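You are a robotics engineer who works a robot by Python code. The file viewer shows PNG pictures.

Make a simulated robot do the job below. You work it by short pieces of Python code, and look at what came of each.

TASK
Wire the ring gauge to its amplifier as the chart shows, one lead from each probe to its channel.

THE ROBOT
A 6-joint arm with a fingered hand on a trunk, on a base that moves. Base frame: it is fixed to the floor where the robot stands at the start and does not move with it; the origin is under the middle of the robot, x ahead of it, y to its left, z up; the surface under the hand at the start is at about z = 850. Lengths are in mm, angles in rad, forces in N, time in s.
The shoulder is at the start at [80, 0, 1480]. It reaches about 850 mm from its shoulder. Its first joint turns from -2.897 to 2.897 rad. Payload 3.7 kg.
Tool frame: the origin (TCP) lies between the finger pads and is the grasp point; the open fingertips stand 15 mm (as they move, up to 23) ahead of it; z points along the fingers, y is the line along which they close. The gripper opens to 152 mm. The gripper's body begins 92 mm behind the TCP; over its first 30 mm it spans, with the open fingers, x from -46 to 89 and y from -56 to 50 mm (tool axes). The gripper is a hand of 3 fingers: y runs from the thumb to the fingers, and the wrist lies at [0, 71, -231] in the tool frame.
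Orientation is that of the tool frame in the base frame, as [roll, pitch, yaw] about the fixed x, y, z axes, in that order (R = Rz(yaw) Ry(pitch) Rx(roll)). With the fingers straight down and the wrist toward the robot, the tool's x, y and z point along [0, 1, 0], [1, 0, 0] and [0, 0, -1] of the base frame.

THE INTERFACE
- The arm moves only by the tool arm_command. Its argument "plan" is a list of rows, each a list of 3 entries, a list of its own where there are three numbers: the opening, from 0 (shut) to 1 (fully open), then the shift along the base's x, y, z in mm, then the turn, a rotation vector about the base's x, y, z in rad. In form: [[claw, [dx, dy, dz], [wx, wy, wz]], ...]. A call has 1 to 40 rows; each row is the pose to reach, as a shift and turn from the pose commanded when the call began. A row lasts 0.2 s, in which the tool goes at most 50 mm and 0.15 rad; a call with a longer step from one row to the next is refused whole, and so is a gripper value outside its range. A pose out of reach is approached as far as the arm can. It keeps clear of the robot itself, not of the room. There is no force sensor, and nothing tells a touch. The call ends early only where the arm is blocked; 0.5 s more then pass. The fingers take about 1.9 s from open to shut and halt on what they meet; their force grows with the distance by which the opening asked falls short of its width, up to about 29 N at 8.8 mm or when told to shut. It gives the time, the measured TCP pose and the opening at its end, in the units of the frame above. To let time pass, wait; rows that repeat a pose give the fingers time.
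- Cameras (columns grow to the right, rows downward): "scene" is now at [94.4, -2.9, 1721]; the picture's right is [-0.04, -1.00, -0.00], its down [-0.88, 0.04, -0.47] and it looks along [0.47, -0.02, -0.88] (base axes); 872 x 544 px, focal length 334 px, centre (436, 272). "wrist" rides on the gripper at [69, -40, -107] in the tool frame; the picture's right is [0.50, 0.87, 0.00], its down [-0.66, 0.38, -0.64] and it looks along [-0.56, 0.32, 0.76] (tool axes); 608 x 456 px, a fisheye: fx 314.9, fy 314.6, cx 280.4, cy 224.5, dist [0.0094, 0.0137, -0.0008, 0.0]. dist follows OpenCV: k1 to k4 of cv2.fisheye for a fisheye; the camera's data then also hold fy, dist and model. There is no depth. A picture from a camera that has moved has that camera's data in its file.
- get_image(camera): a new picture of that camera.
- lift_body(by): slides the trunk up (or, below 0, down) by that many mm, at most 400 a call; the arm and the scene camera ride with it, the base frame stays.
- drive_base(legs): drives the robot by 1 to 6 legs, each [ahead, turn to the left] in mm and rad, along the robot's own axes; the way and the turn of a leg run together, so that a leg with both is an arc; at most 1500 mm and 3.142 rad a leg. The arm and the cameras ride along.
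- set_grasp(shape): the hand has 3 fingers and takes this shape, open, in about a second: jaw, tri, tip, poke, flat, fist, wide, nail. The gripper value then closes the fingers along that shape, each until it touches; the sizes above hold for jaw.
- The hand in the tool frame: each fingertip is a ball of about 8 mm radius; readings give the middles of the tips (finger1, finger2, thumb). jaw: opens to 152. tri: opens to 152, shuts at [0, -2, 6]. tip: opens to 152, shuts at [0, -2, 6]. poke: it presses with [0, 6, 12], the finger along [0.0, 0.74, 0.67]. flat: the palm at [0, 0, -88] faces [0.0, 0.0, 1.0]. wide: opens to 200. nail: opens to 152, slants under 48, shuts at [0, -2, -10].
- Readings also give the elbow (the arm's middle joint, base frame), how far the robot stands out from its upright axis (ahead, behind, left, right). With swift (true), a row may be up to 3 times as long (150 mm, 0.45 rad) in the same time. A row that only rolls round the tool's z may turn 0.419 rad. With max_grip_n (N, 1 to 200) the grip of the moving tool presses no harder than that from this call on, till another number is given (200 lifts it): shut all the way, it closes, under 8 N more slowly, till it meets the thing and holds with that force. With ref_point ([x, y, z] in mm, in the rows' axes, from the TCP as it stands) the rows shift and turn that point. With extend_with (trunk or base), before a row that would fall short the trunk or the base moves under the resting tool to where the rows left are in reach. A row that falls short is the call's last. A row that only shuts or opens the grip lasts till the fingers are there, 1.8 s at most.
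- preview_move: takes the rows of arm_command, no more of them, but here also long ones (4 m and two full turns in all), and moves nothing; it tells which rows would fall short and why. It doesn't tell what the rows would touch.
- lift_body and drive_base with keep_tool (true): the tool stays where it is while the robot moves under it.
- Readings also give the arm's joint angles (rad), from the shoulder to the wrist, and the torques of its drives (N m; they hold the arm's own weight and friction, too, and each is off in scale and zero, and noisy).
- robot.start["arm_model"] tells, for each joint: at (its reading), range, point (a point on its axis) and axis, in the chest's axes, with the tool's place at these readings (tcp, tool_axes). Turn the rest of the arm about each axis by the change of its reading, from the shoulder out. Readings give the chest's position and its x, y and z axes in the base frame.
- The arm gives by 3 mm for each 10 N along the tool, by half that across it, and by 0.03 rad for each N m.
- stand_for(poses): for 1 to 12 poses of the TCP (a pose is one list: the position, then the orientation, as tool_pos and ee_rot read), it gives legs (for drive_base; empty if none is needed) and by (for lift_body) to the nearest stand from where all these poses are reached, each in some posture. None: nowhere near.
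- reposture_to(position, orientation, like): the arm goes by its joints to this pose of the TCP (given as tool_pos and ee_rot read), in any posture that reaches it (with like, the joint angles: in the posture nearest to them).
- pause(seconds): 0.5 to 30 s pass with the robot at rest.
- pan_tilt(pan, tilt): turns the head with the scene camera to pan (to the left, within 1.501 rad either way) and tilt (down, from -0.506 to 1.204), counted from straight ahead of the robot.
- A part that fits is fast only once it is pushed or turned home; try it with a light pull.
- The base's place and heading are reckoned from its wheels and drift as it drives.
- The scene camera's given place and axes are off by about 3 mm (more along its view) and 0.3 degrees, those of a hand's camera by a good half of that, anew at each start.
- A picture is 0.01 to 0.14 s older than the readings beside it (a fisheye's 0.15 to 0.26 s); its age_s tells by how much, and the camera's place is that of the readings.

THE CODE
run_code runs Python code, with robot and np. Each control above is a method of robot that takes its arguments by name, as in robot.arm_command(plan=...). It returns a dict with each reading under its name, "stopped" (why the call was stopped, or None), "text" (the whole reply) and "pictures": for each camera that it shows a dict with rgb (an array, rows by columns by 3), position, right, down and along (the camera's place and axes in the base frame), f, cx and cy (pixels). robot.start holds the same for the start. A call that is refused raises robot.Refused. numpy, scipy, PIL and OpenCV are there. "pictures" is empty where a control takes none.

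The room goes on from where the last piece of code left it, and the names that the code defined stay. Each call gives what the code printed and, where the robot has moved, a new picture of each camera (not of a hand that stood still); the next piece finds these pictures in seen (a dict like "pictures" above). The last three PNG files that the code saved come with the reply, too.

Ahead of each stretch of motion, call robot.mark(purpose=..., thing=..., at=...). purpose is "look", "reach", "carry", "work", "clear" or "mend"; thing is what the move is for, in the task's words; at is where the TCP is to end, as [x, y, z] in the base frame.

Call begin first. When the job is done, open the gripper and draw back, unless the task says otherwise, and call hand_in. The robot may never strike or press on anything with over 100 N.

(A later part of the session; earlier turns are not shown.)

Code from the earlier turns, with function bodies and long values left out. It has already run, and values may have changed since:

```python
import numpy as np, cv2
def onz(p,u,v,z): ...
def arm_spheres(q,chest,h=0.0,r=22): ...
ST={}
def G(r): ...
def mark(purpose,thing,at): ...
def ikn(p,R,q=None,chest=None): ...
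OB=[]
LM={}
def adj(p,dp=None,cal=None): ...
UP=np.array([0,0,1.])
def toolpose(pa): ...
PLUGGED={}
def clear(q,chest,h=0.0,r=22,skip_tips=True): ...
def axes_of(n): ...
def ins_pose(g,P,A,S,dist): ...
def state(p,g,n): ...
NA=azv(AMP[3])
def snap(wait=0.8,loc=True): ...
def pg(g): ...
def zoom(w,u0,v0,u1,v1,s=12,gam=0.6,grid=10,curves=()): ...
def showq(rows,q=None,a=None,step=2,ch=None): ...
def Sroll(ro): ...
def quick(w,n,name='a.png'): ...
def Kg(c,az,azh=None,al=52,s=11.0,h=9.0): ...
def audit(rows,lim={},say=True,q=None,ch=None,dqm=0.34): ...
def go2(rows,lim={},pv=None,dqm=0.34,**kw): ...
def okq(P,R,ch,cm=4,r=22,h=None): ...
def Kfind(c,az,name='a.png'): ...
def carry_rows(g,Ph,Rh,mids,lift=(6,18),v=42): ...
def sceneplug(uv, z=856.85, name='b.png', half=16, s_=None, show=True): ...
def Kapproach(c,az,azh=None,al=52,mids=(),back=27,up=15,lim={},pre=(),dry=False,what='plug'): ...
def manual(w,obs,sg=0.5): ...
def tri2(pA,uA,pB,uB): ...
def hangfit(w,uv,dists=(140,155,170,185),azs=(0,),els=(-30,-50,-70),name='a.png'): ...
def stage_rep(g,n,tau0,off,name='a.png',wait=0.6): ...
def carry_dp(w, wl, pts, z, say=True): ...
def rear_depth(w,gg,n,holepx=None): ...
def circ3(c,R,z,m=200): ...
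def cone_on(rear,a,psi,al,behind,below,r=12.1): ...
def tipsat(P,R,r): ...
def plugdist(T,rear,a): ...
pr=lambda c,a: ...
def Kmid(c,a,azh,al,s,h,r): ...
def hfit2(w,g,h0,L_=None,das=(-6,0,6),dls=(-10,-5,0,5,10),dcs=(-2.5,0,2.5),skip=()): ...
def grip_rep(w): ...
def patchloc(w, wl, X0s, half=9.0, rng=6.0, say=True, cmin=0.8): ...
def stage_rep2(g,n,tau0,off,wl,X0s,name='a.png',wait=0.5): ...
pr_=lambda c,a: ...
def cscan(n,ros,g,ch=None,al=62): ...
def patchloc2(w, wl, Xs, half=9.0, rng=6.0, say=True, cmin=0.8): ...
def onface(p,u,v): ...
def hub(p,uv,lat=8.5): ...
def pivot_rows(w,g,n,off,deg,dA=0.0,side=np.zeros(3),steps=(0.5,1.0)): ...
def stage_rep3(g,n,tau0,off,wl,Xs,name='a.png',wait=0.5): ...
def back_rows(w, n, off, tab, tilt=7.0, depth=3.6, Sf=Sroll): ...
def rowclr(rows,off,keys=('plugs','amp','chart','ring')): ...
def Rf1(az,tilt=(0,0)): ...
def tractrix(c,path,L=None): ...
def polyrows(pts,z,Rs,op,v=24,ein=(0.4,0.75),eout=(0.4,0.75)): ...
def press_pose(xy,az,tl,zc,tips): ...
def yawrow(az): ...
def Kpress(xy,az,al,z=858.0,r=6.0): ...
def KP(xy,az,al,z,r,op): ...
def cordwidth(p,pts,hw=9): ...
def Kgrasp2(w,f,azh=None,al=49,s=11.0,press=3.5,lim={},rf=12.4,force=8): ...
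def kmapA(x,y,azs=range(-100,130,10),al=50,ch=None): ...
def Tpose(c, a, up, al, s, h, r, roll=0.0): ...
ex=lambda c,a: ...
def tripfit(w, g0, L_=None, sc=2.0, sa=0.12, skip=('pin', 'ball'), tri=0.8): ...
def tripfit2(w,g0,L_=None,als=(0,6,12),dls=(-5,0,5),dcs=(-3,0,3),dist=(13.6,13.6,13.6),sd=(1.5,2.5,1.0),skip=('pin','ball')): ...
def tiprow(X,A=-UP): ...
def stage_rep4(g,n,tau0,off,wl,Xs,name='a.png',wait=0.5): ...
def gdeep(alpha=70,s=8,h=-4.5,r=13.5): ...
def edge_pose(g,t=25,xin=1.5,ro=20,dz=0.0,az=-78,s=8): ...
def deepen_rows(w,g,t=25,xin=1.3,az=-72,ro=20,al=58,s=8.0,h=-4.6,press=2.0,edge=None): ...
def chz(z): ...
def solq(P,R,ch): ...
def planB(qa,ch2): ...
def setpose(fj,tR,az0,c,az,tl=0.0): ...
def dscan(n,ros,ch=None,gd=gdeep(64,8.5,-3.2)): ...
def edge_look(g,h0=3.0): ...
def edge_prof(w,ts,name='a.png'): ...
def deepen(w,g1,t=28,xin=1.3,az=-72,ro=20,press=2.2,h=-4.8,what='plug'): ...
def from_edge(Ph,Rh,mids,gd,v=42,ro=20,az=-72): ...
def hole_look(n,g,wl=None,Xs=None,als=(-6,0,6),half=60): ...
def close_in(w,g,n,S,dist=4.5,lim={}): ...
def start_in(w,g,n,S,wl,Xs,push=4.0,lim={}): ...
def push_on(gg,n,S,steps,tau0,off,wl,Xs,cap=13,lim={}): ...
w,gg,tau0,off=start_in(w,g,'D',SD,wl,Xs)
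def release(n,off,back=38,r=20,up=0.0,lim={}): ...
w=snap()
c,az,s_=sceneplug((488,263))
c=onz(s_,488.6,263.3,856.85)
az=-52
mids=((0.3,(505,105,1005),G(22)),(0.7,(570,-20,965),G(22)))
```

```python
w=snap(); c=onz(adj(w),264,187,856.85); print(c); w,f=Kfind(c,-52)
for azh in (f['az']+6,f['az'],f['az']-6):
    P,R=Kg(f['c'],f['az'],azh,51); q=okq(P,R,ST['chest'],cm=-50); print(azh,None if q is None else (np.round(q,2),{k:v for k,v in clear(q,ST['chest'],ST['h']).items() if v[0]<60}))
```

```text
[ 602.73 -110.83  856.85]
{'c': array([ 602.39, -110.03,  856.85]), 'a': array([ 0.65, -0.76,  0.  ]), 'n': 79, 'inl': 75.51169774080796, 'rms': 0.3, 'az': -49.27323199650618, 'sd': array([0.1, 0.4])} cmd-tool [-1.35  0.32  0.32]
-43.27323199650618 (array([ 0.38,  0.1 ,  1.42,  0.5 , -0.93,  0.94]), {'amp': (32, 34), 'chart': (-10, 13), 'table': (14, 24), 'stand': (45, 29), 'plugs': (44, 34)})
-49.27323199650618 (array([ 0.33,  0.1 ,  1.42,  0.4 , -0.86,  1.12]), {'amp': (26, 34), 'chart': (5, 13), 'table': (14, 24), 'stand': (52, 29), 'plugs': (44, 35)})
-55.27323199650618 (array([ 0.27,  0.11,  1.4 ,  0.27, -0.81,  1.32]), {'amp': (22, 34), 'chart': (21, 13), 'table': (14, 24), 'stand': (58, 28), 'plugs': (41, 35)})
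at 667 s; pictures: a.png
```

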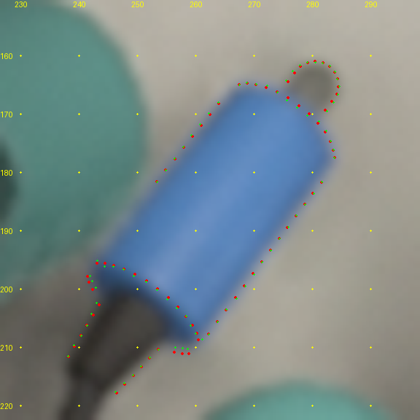

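```python
w,f2,g=Kgrasp2(w,f,azh=-57.5,al=51,s=10.5,press=3.5,rf=13.8,force=7,lim={'chart':18}); pg(g)
```

```text
rows 6 q end [ 0.25  0.12  1.38  0.23 -0.77  1.39] q5 -0.90..-0.77 q6 1.39..1.42 elbow 0.47 {'amp': (12, 34, 0), 'chart': (27, 13, 2), 'table': (9, 24, 5)}
cmd-tool [-1.07  0.18 -2.62] c [ 603.51 -110.04  856.85] az -51.1 n 49 rms 0.47 fingers [  3.28  -1.21  18.17  -4.76 -12.86   3.61  -2.78  12.21   2.51] s=9.1 h=3.1
gap 19.7 r [ 8.95 13.88 15.21] z [0.7 4.5 4.6] half 12.59
c [-5.86 -4.63  9.36] a [0.59 0.21 0.78] tip [ 7.39  0.13 26.78] rms 0.47 49 alpha 51.1 fing [  3.28  -1.14  18.17  -4.76 -12.85   3.67  -2.78  12.22   2.46]
at 669 s; pictures: scene, wrist, a.png
```

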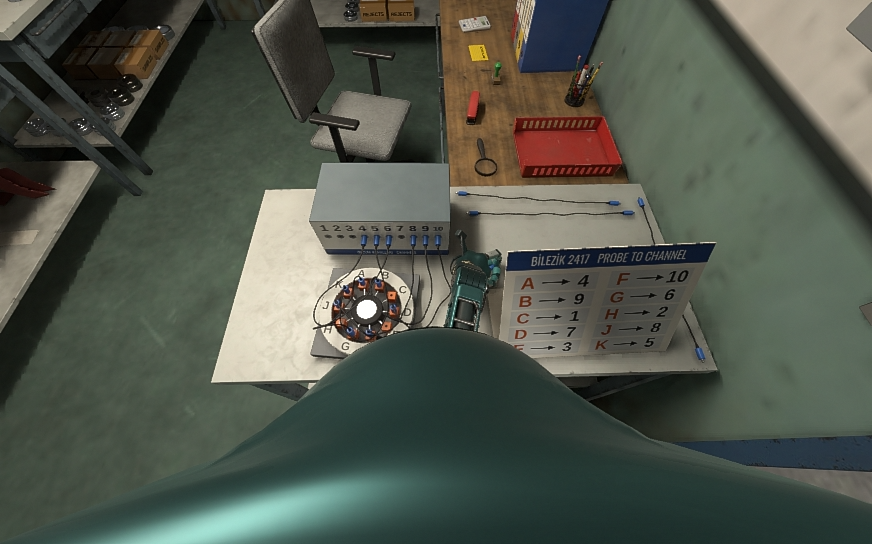

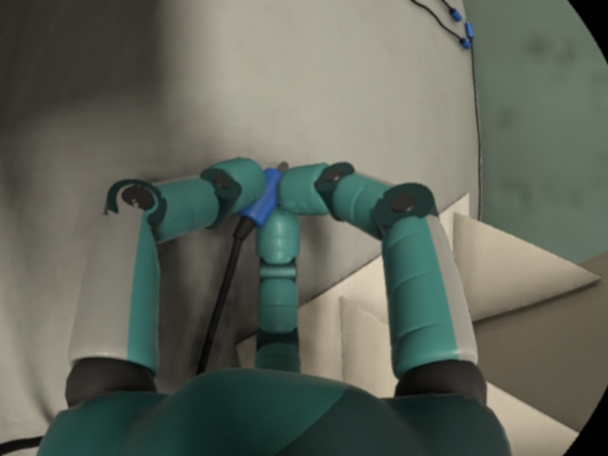

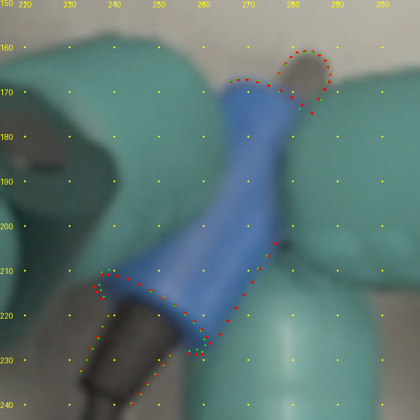

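```python
Ph,Rh=edge_pose(g,t=28,xin=1.0,ro=20,az=-69,dz=8,s=9)
rows=carry_rows(g,Ph,Rh,[(0.2,(602,-100,935)),(0.55,(615,-50,1020)),(0.88,(645,-2,1036))],v=36)
showq(rows); audit(rows,{'table':-3,'chart':18})
mark('carry',"free plug of D's lead, to the amplifier's top edge for a deeper grip",Ph); go2(rows,{'table':-3,'chart':18},max_grip_n=7)
w,g1=edge_look(g); edge_prof(w,None,'b.png')
```

```text
0 [ 600. -108.  872.] [ 0.26  0.12  1.4   0.22 -0.79  1.4 ] z [ 0.4 -0.7 -0.6] 
2 [592. -99. 901.] [ 0.23  0.06  1.56  0.18 -0.85  1.47] z [ 0.4 -0.7 -0.6] 
4 [589. -76. 958.] [ 0.15 -0.01  1.79  0.07 -0.89  1.65] z [ 0.5 -0.7 -0.6] 
6 [ 600.  -49. 1016.] [ 0.05 -0.01  1.95 -0.04 -0.92  1.83] z [ 0.5 -0.7 -0.5] 
8 [ 609.   -6. 1033.] [-0.1   0.05  1.97 -0.23 -0.99  2.13] z [ 0.5 -0.7 -0.6] 
10 [ 642.   33. 1041.] [-0.21  0.19  1.83 -0.38 -1.04  2.37] z [ 0.4 -0.7 -0.6] 
11 [ 649.   39. 1035.] [-0.23  0.22  1.78 -0.4  -1.04  2.41] z [ 0.4 -0.7 -0.6] 
rows 12 q end [-0.23  0.22  1.78 -0.4  -1.04  2.41] q5 -1.04..-0.79 q6 1.40..2.41 elbow 0.37 {'amp': (8, 27, 11), 'chart': (27, 13, 0), 'table': (15, 24, 0)}
rows 12 q end [-0.23  0.22  1.78 -0.4  -1.04  2.41] q5 -1.04..-0.79 q6 1.40..2.41 elbow 0.37 {'amp': (8, 27, 11), 'chart': (27, 13, 0), 'table': (15, 24, 0)}
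gap 16.4 r [12.91 15.   16.2 ] z [3.6 6.3 5.4] half 13.36
scores [(38.6, 51), (38.5, 51), (38.4, 51), (38.4, 51), (38.3, 51), (38.2, 51)]
c [-6.65 -4.83 10.97] a [0.59 0.22 0.78] tip [ 6.54  0.01 28.41] rms 0.47 52 alpha 51.1 fing [  7.19  -1.81  21.1   -4.81 -13.3    3.28  -3.11  13.38   3.25]
   sd [0.8 1. ]
cmd-tool [-0.55  0.01 -2.15]
camera [  8.92  87.59 148.51]
at 672 s; pictures: scene, wrist, a.png, b.png
```

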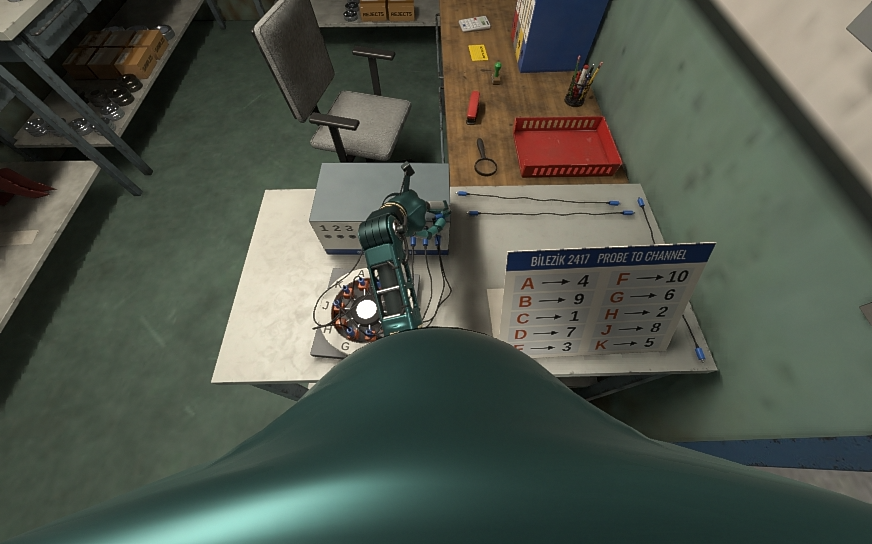

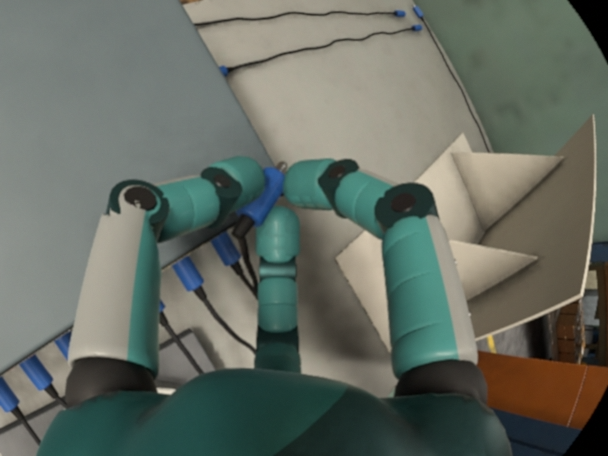

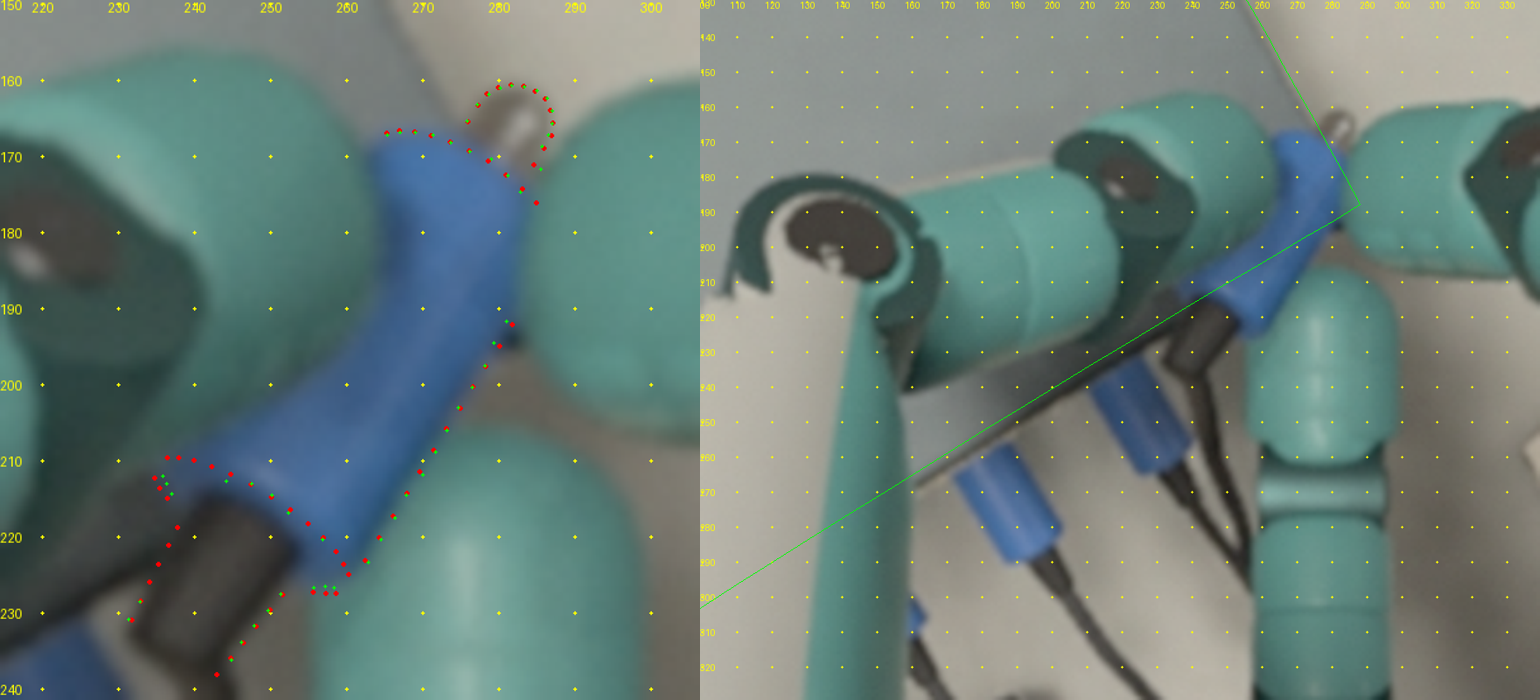

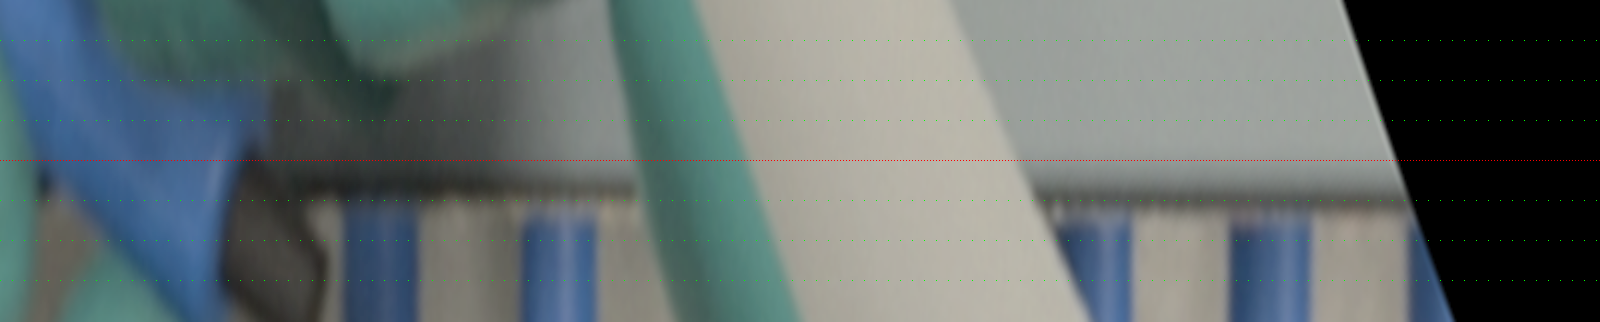

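```python
w,f=deepen(w,g1,xin=-0.5,ro=23,h=-5.3,az=-71,what="free plug of D's lead")
```

```text
rows 2 q end [-0.24  0.2   1.77 -0.46 -0.98  2.5 ] q5 -0.99..-0.98 q6 2.50..2.50 elbow 0.59 {'amp': (5, 27, 1)}
rows 5 q end [-0.28  0.16  1.69 -0.6  -0.83  2.52] q5 -0.96..-0.83 q6 2.50..2.52 elbow 0.55 {'amp': (-5, 22, 4)}
gap 16.4 r [12.91 15.   16.2 ] z [3.6 6.3 5.4] half 13.36
force [ 1.09  1.32 -6.35]
cmd-tool [-0.6  -0.08 -4.97]
{'c': array([ 655.06,   38.4 , 1016.85]), 'a': array([ 0.36, -0.93,  0.  ]), 'n': 44, 'inl': 31.132570460119258, 'rms': 0.52, 'az': -68.92389313283212, 'sd': array([0.2, 0.4])} [ 653.29   37.67 1016.85]
fingers [  4.21  -1.27  15.73  -4.46 -13.65  -3.38  -4.8   13.07  -3.47] s 8.2 h -3.4
at 674 s; pictures: scene, wrist, a.png
```

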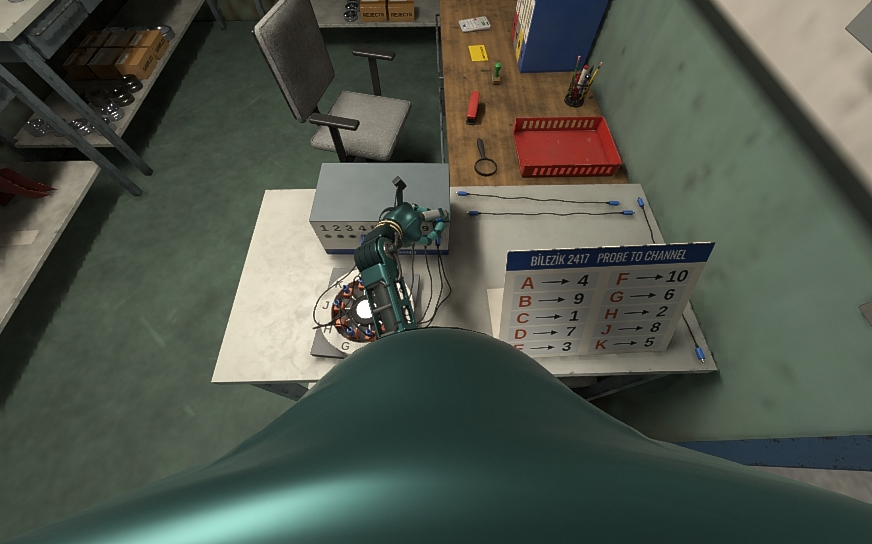

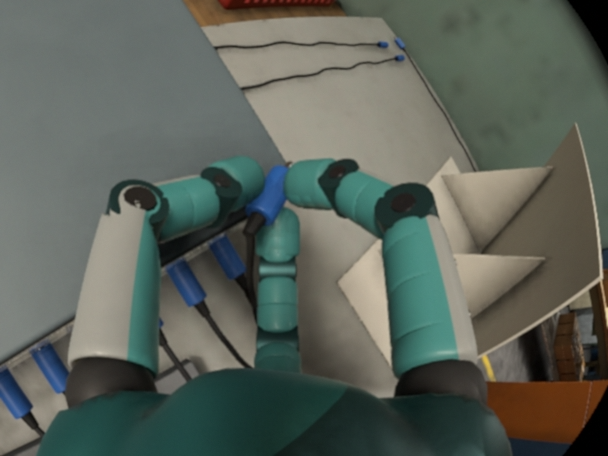

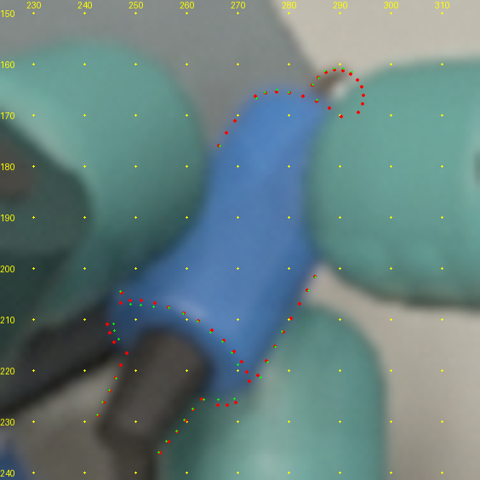

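```python
gd=gdeep(63,7.8,-2.8); S7=Sroll(48); Ph,Rh=ins_pose(gd,LM['s7'],NA,S7,15)
rows=from_edge(Ph,Rh,[(0.2,(645,35,1045)),(0.55,(632,95,1040)),(0.88,(630,138,990)),(0.98,(634,140,955))],gd,ro=23,az=-71); showq(rows); audit(rows,{'amp':-7})
q=ST['q']
for P,R,_ in rows[-8:]: q=ikn(P,R,q); c_=clear(q,ST['chest'],ST['h'],r=14.5); print(np.round(P+R@gd['tip']),c_['plugs'],c_['ring'],c_['chart'],c_['amp'])
print(np.round(arm_spheres(q,ST['chest'],ST['h'],14.5)[17:36]))
```

```text
0 [ 650.   42. 1017.] [-0.28  0.16  1.67 -0.61 -0.83  2.52] z [ 0.5 -0.7 -0.5] 
2 [ 649.   42. 1033.] [-0.28  0.17  1.73 -0.58 -0.88  2.48] z [ 0.5 -0.7 -0.5] 
4 [ 635.   49. 1052.] [-0.23  0.09  1.93 -0.31 -0.92  2.21] z [ 0.6 -0.6 -0.5] 
6 [ 621.   63. 1046.] [-0.17  0.01  2.04  0.01 -0.96  1.89] z [ 0.7 -0.5 -0.5] 
8 [ 607.   81. 1036.] [-0.08 -0.06  2.09  0.32 -1.01  1.57] z [ 0.8 -0.4 -0.6] 
10 [ 605.  104. 1047.] [ 0.01 -0.09  2.11  0.64 -1.06  1.25] z [ 0.8 -0.2 -0.5] 
12 [ 609.  122. 1044.] [ 0.1  -0.09  2.02  0.96 -1.11  0.93] z [ 0.9  0.  -0.4] 
14 [ 605.  133. 1008.] [ 0.19 -0.09  1.8   1.27 -1.15  0.61] z [ 0.9  0.2 -0.4] 
16 [603. 138. 968.] [ 0.24 -0.06  1.51  1.56 -1.2   0.32] z [ 0.9  0.3 -0.3] 
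18 [613. 138. 948.] [ 0.24 -0.    1.34  1.65 -1.21  0.23] z [ 0.9  0.3 -0.3] 
rows 19 q end [ 0.24 -0.    1.34  1.65 -1.21  0.23] q5 -1.21..-0.83 q6 0.23..2.52 elbow 0.28 {'amp': (-5, 22, 0), 'ring': (23, 29, 18), 'plugs': (10, 18, 18)}
[ 636.  108. 1046.] (83, 27) (132, 29) (130, 13) (49, 27)
[ 637.  119. 1038.] (73, 28) (121, 29) (113, 13) (43, 27)
[ 637.  127. 1022.] (57, 28) (102, 29) (94, 13) (38, 17)
[ 634.  133. 1003.] (42, 28) (79, 29) (77, 13) (34, 17)
[629. 140. 984.] (32, 27) (55, 29) (63, 13) (38, 17)
[632. 140. 965.] (21, 27) (35, 29) (51, 13) (36, 17)
[637. 140. 950.] (14, 17) (24, 29) (46, 13) (31, 17)
[642. 140. 944.] (10, 17) (22, 29) (44, 13) (25, 17)
[[ 624.  129.  954.    8.]
 [ 618.  117.  966.   10.]
 [ 597.   90.  991.   12.]
 [ 572.   89.  994.   12.]
 [ 547.   87.  997.   14.]
 [ 616.  153.  951.    8.]
 [ 602.  161.  959.   10.]
 [ 567.  175.  978.   12.]
 [ 546.  161.  983.   12.]
 [ 526.  148.  988.   14.]
 [ 615.  136.  932.    8.]
 [ 600.  129.  924.   10.]
 [ 563.  114.  911.   12.]
 [ 543.  109.  925.   12.]
 [ 522.  104.  939.   14.]
 [ 508.  106.  983.   50.]
 [ 482.   90.  989.   48.]
 [ 535.  127. 1057.   21.]
 [ 511.  118. 1053.   22.]]
at 674 s; pictures: none, as the robot has not moved
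```

```python
mark('carry',"D's lead to channel 7",Ph); go2(rows,{'amp':-7},max_grip_n=8)
w,g=hole_look('s7',gd)
```

```text
rows 19 q end [ 0.24 -0.    1.34  1.65 -1.21  0.23] q5 -1.21..-0.83 q6 0.23..2.52 elbow 0.28 {'amp': (-5, 22, 0), 'ring': (23, 29, 18), 'plugs': (10, 18, 18)}
['s1', 's2', 's3']
gap 14.7 r [10.16 14.2  15.13] z [4.1 5.2 5.8] half 12.48
scores [(28.0, 63), (28.0, 63), (27.9, 63), (27.9, 63), (27.8, 63), (27.8, 63)]
c [-2.7  -2.21  9.28] a [0.4  0.22 0.89] tip [ 6.18  2.8  29.22] rms 0.3 33 alpha 62.9 fing [  1.58  -0.36  14.47  -5.35 -12.84  -1.4   -5.27  12.09  -2.77]
[1.6 1.3]
tip: depth -12.58  right -2.09  down/near 2.25 | tilt -0.2 -0.1 deg | cmd-tool [-2.2  -0.21  1.44]
at 679 s; pictures: scene, wrist, a.png
```

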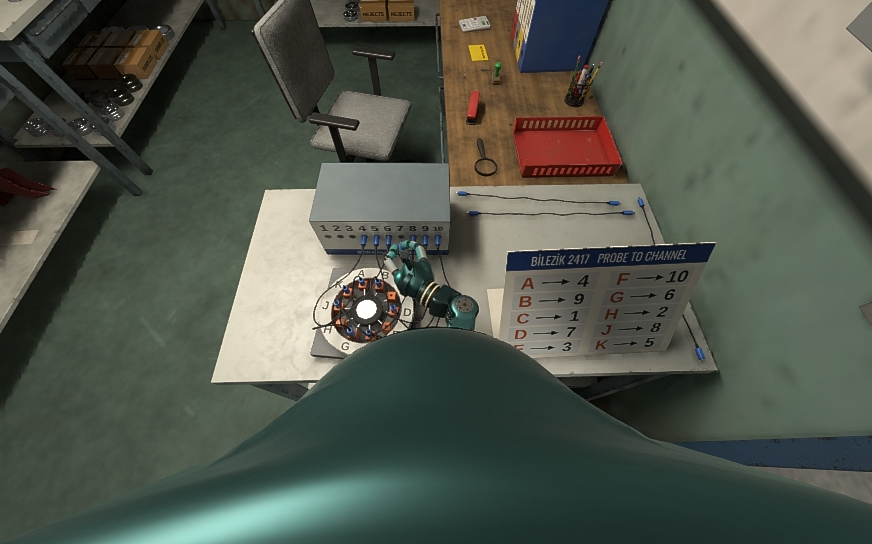

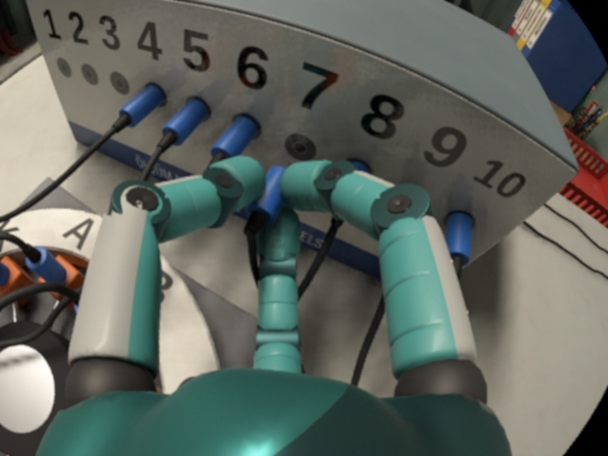

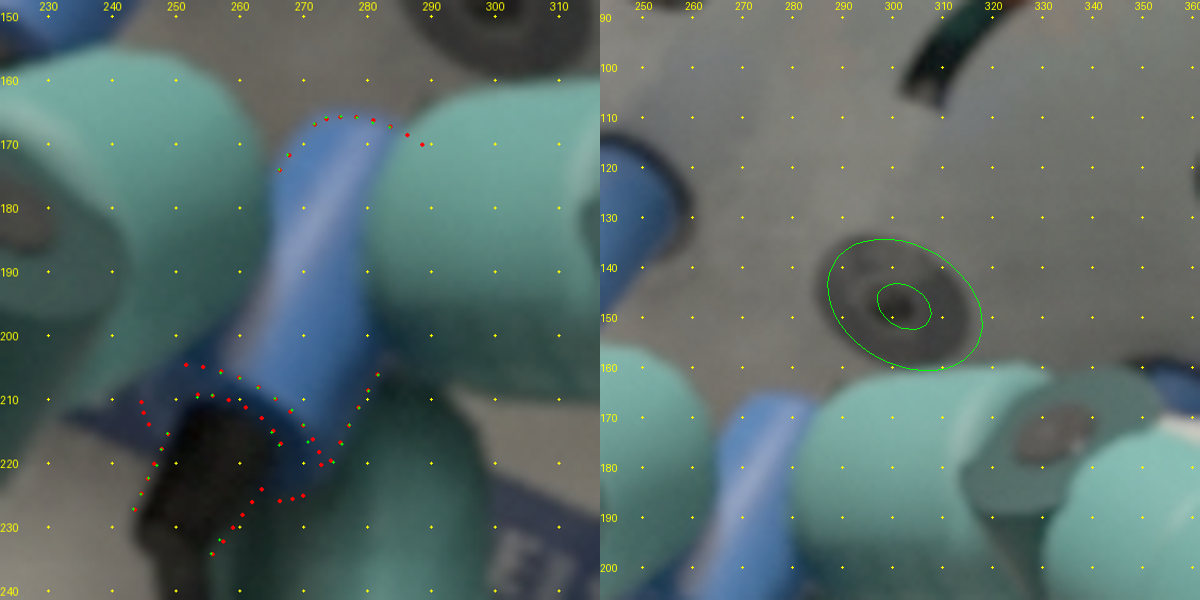

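```python
manual(w,{'s7':(300.4,146.9)},sg=0.25); state(w,g,'s7')
wl=w; Xs=[(LM[n]+UP*30,-NA) for n in ('s6','s7','s8')]
close_in(w,g,'s7',S7); w,g=hole_look('s7',g,wl,Xs,als=(-3,0,4),half=40)
```

```text
loc ['s1', 's2', 's3', 's7'] [-1.15 -1.47 -1.99] [-1.9  2.2  0. ] res [0.16 0.21 0.08 0.05]
tip: depth -13.42  right -0.85  down/near 1.53 | tilt -0.2 -0.1 deg | cmd-tool [-1.29  0.95  0.7 ]
rows 3 q end [ 0.24  0.02  1.33  1.64 -1.2   0.24] q5 -1.21..-1.20 q6 0.24..0.24 elbow 0.40 {'amp': (17, 17, 2), 'ring': (26, 29, 0), 'plugs': (8, 17, 2)}
['s1', 's2', 's3']
[659.2 170.9 974.1] corr 0.99 [0.25 3.  ]
[657.  139.  974.1] corr 0.99 [0.75 2.75]
[654.8 107.1 974.1] corr 0.98 [1.25 3.  ]
loc ['s1', 's2', 's3', '_0', '_1', '_2'] [-1.57 -0.86 -1.47] [-0.6  1.7 -0.3] res [0.1  0.21 0.1  0.19 0.19 0.31]
gap 14.7 r [10.16 14.2  15.13] z [4.1 5.2 5.8] half 12.48
scores [(27.1, 63), (27.0, 63), (27.0, 63), (27.0, 63), (27.0, 63), (26.9, 63)]
c [-2.85 -2.07  9.52] a [0.39 0.22 0.89] tip [ 5.91  2.81 29.55] rms 0.34 31 alpha 63.4 fing [  1.27  -0.18  14.64  -5.56 -12.63  -1.29  -5.4   12.29  -2.65]
[1.6 1.3]
tip: depth -6.21  right 0.44  down/near 1.09 | tilt -0.2 0.2 deg | cmd-tool [0.85 1.16 1.34]
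at 680 s; pictures: scene, wrist, a.png
```

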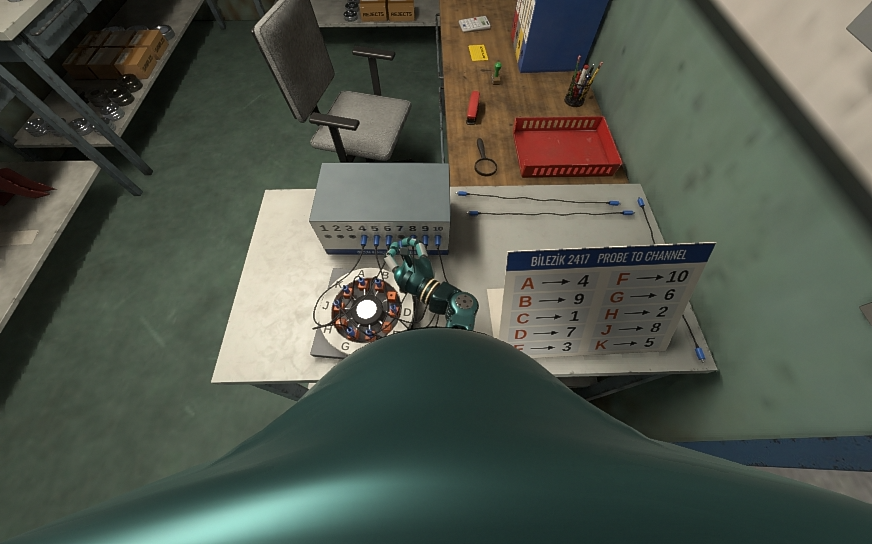

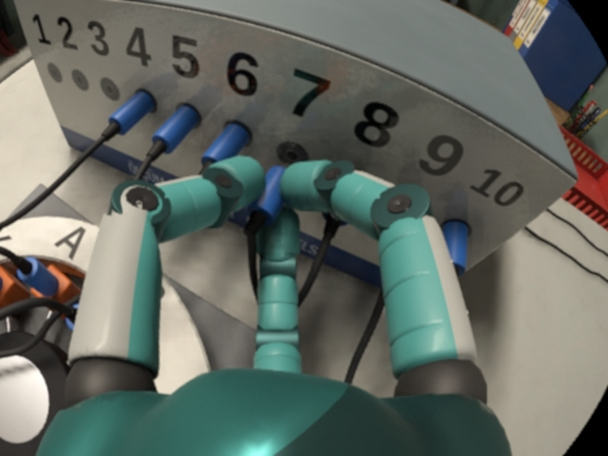

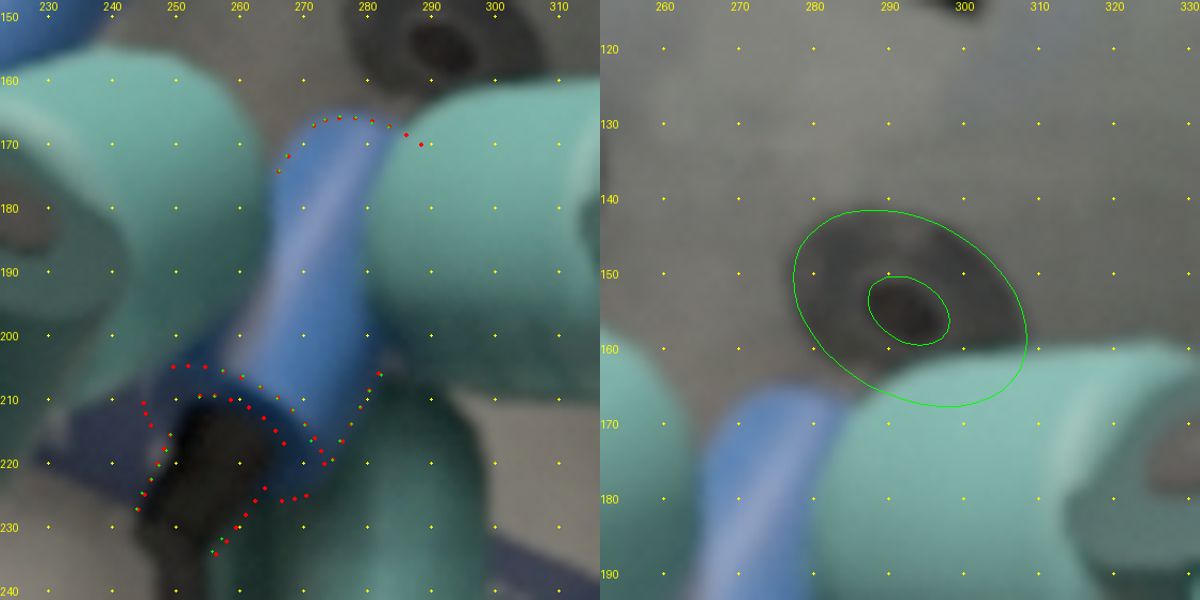

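```python
manual(w,{'s7':(292.2,154.9)},sg=0.25); state(w,g,'s7'); wl=w
w,gg,tau0,off=start_in(w,g,'s7',S7,wl,Xs,lim={'plugs':0})
```

```text
loc ['s1', 's2', 's3', 's7'] [-1.67 -1.04 -1.18] [-1.1  2.  -0.1] res [0.1  0.22 0.05 0.07]
tip: depth -6.33  right 0.68  down/near 0.85 | tilt -0.2 0.2 deg | cmd-tool [0.99 1.39 1.09]
ray [ 0.68  0.1  -0.73] turn [ 0.2 -0.2 -0.2]
rows 5 q end [ 0.23  0.05  1.28  1.66 -1.19  0.23] q5 -1.20..-1.19 q6 0.23..0.24 elbow 0.42 {'amp': (5, 17, 4), 'plugs': (8, 18, 2)}
dp [-0.74 -1.58  0.12] force [ 5.41 -1.59 -0.35] lag [1.67 0.55 0.32]
gap 14.5 r [ 9.33 14.2  15.13] z [2.8 5.2 5.8] half 12.48
fingers from hole [-18.33  10.44  -9.15 -23.74   6.87  10.37 -23.59 -10.84  -7.22]
scores [(32.5, 63), (32.5, 63), (32.5, 63), (32.4, 63), (32.4, 63), (32.4, 63)]
c [-3.18 -1.94  9.21] a [0.38 0.24 0.89] tip [ 5.34  3.53 29.19] rms 0.34 40 alpha 63.1 fing [  0.18  -0.24  14.54  -4.84 -12.49  -1.2   -5.39  12.43  -2.57]
[1.2 1.2]
slip -0.4
tip: depth 3.85  right -0.14  down/near 0.93 | tilt 1.0 1.3 deg | cmd-tool [2.62 0.73 0.77]
at 681 s; pictures: scene, wrist, a.png
```

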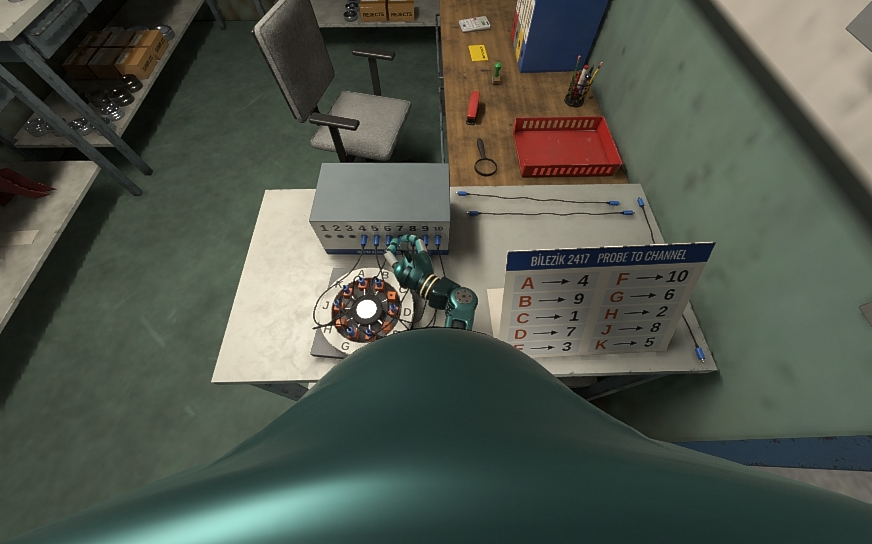

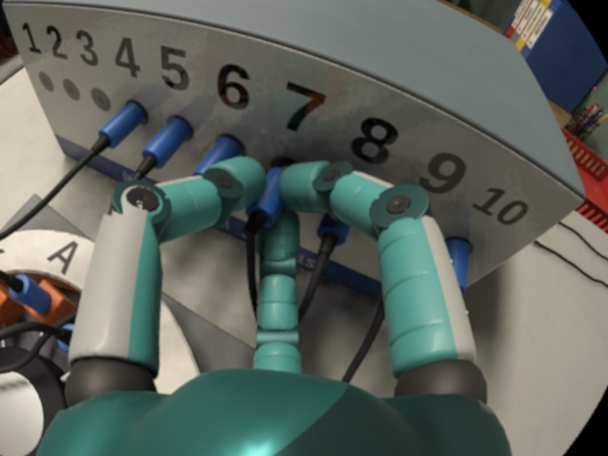

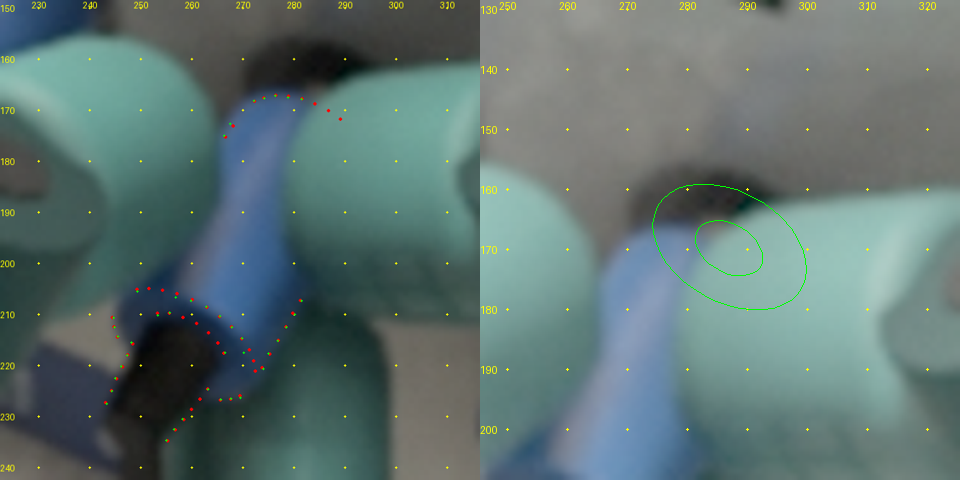

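```python
w,gg=push_on(gg,'s7',S7,((2.5,0.6),(6.0,1.0),(9.5,1.0)),tau0,off,wl,Xs,cap=13)
```

```text
rows 3 q end [ 0.22  0.09  1.24  1.66 -1.18  0.22] q5 -1.18..-1.18 q6 0.22..0.23 elbow 0.45 {'amp': (-4, 17, 2), 'plugs': (7, 23, 1)}
dp [-2.92 -1.97 -0.34] force [11.21 -4.3   1.2 ] lag [ 7.05 -0.68  1.42]
gap 14.4 r [ 9.18 13.1  15.13] z [2.9 5.  5.8] half 11.81
fingers from hole [-14.19  11.    -9.21 -19.84   6.47   8.94 -19.47 -10.36  -7.65]
scores [(33.2, 64), (33.1, 64), (33.1, 64), (32.9, 64), (32.7, 64), (32.6, 64)]
c [-3.68 -2.11  8.91] a [0.37 0.24 0.9 ] tip [ 4.61  3.22 29.03] rms 0.38 44 alpha 63.9 fing [  0.51  -0.46  14.69  -4.57 -11.05  -0.92  -4.86  12.54  -2.3 ]
[1.3 1.3]
slip -0.5
tip: depth 7.45  right -0.08  down/near 1.00 | tilt 0.4 1.9 deg | cmd-tool [ 8.07  1.58 -0.33]
at 682 s; pictures: scene, wrist, a.png
```

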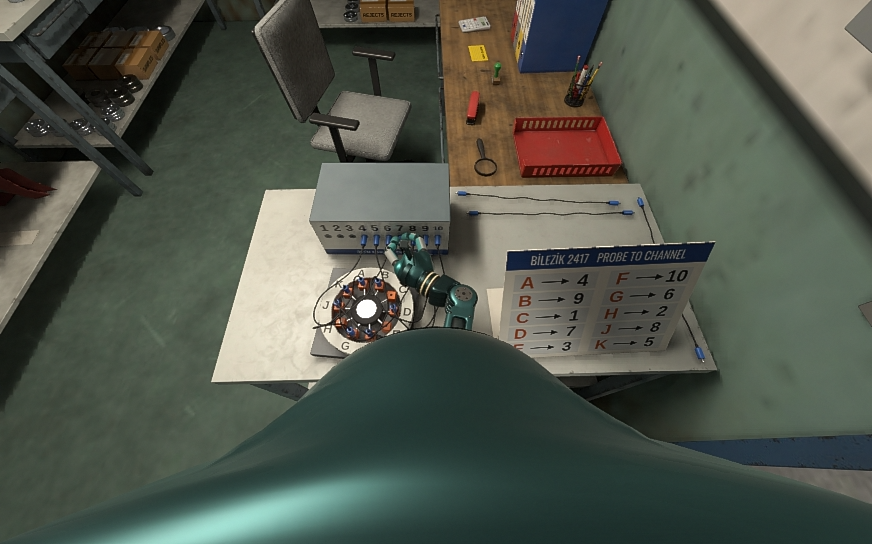

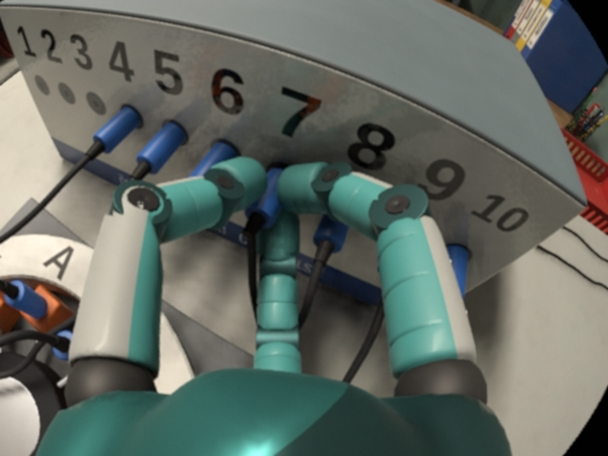

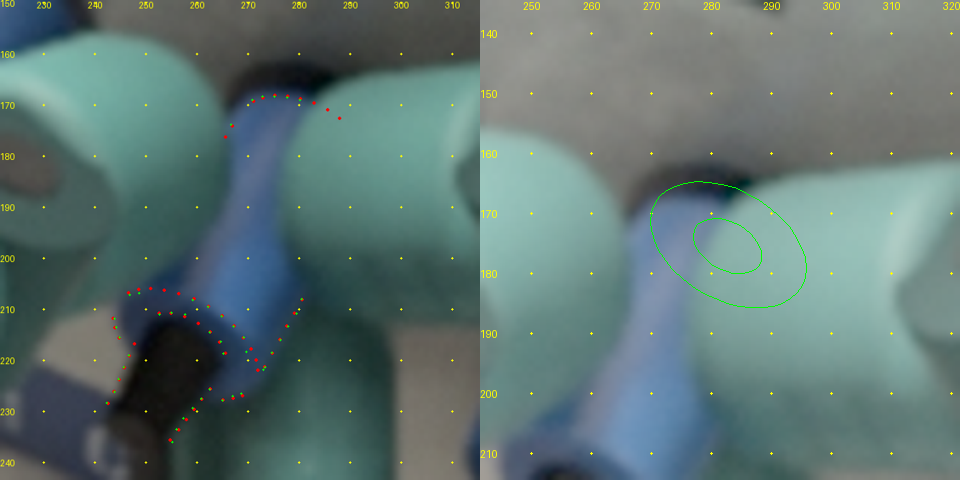

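```python
w,gg=push_on(gg,'s7',S7,((2.2,-0.5),(4.5,-0.9)),tau0,off,wl,Xs,cap=14)
```

```text
rows 2 q end [ 0.21  0.1   1.22  1.67 -1.18  0.21] q5 -1.18..-1.18 q6 0.21..0.21 elbow 0.48 {'amp': (-9, 17, 1), 'plugs': (6, 23, 0)}
dp [-0.94 -1.73  0.16] force [14.21 -3.07  1.24] lag [ 7.92 -0.02  0.03]
gap 14.5 r [ 8.63 12.66 14.32] z [2.3 4.7 5.8] half 11.62
fingers from hole [-11.35  10.04  -9.15 -15.95   7.4    9.08 -15.63  -9.57  -6.79]
scores [(27.4, 63), (27.4, 63), (27.4, 63), (27.3, 63), (27.3, 63), (27.3, 63)]
c [-4.1  -2.06  9.1 ] a [0.39 0.23 0.89] tip [ 4.6   3.14 29.08] rms 0.36 38 alpha 63.1 fing [ -0.11   0.96  14.83  -4.51 -10.88   0.67  -4.46  12.27  -1.34]
[1.3 1.3]
slip 0.0
tip: depth 11.09  right -0.23  down/near 1.74 | tilt 0.3 0.6 deg | cmd-tool [8.9  0.86 1.06]
at 683 s; pictures: scene, wrist, a.png
```

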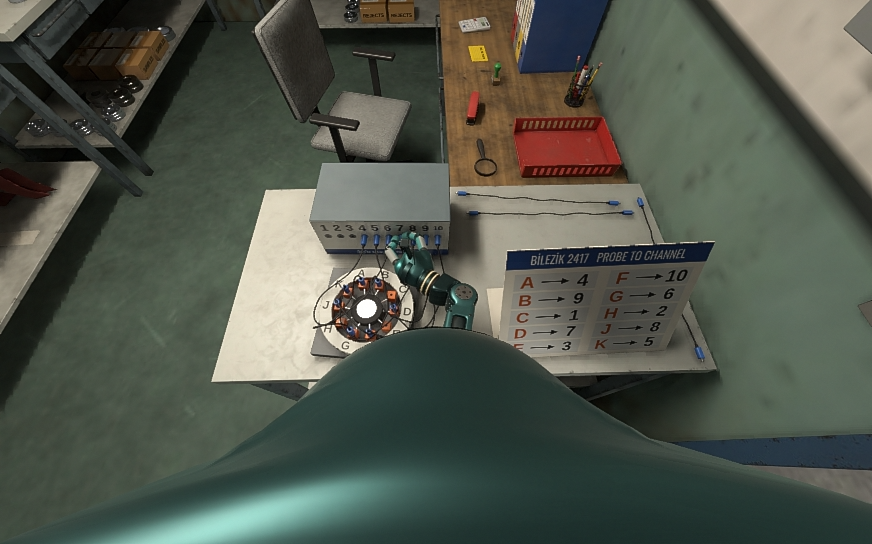

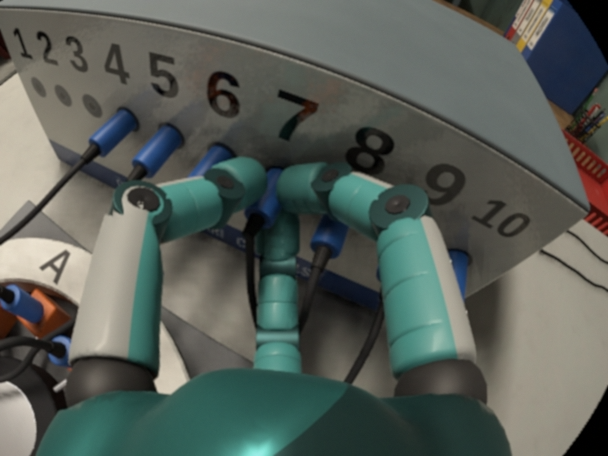

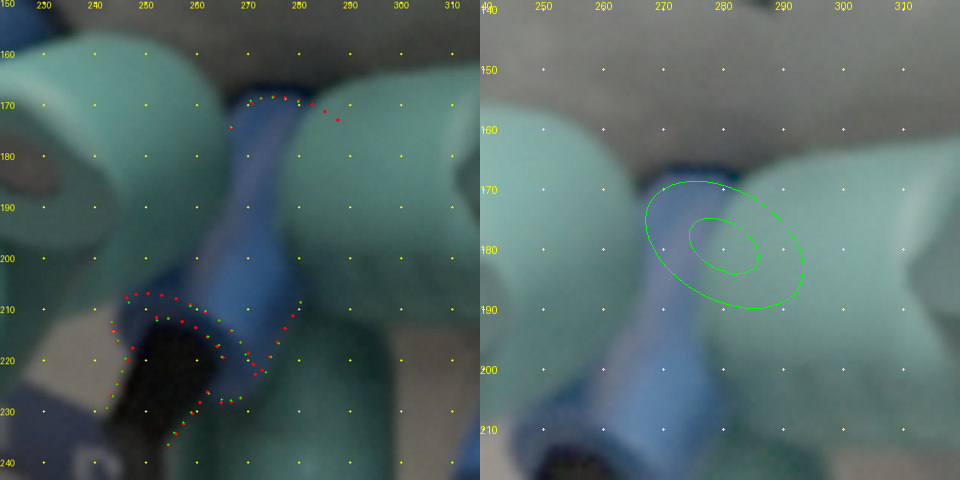

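```python
release('s7',off,back=36,r=19,up=6); w=snap(); patchloc2(w,wl,Xs); hh=quick(w,'s7'); PLUGGED['s7']=(LM['s7'].copy(),-NA.copy())
zoom(w,0,0,608,456,s=2,gam=0.7).save('b.png')
```

```text
rows 5 q end [ 0.29 -0.05  1.46  1.62 -1.25  0.31] q5 -1.25..-1.18 q6 0.21..0.31 elbow 0.35 {'amp': (-6, 17, 0), 'plugs': (4, 22, 1)}
[659.2 170.9 974.1] corr 0.99 [1.5  1.75]
[657.  139.  974.1] corr 0.97 [1.5 1.5]
[654.8 107.1 974.1] corr 0.96 [1.  1.5]
loc ['s1', 's2', 's3', '_0', '_1', '_2'] [ 0.04 -1.02 -1.4 ] [-2.1  1.1 -0.2] res [0.09 0.15 0.06 0.32 0.4  0.48]
s7: tip depth 9.1 right -0.1 down 0.1; tilt right -0.4 down 1.0; rms 0.30 n 62 [0.8 1. ]
at 684 s; pictures: scene, wrist, a.png, b.png
```

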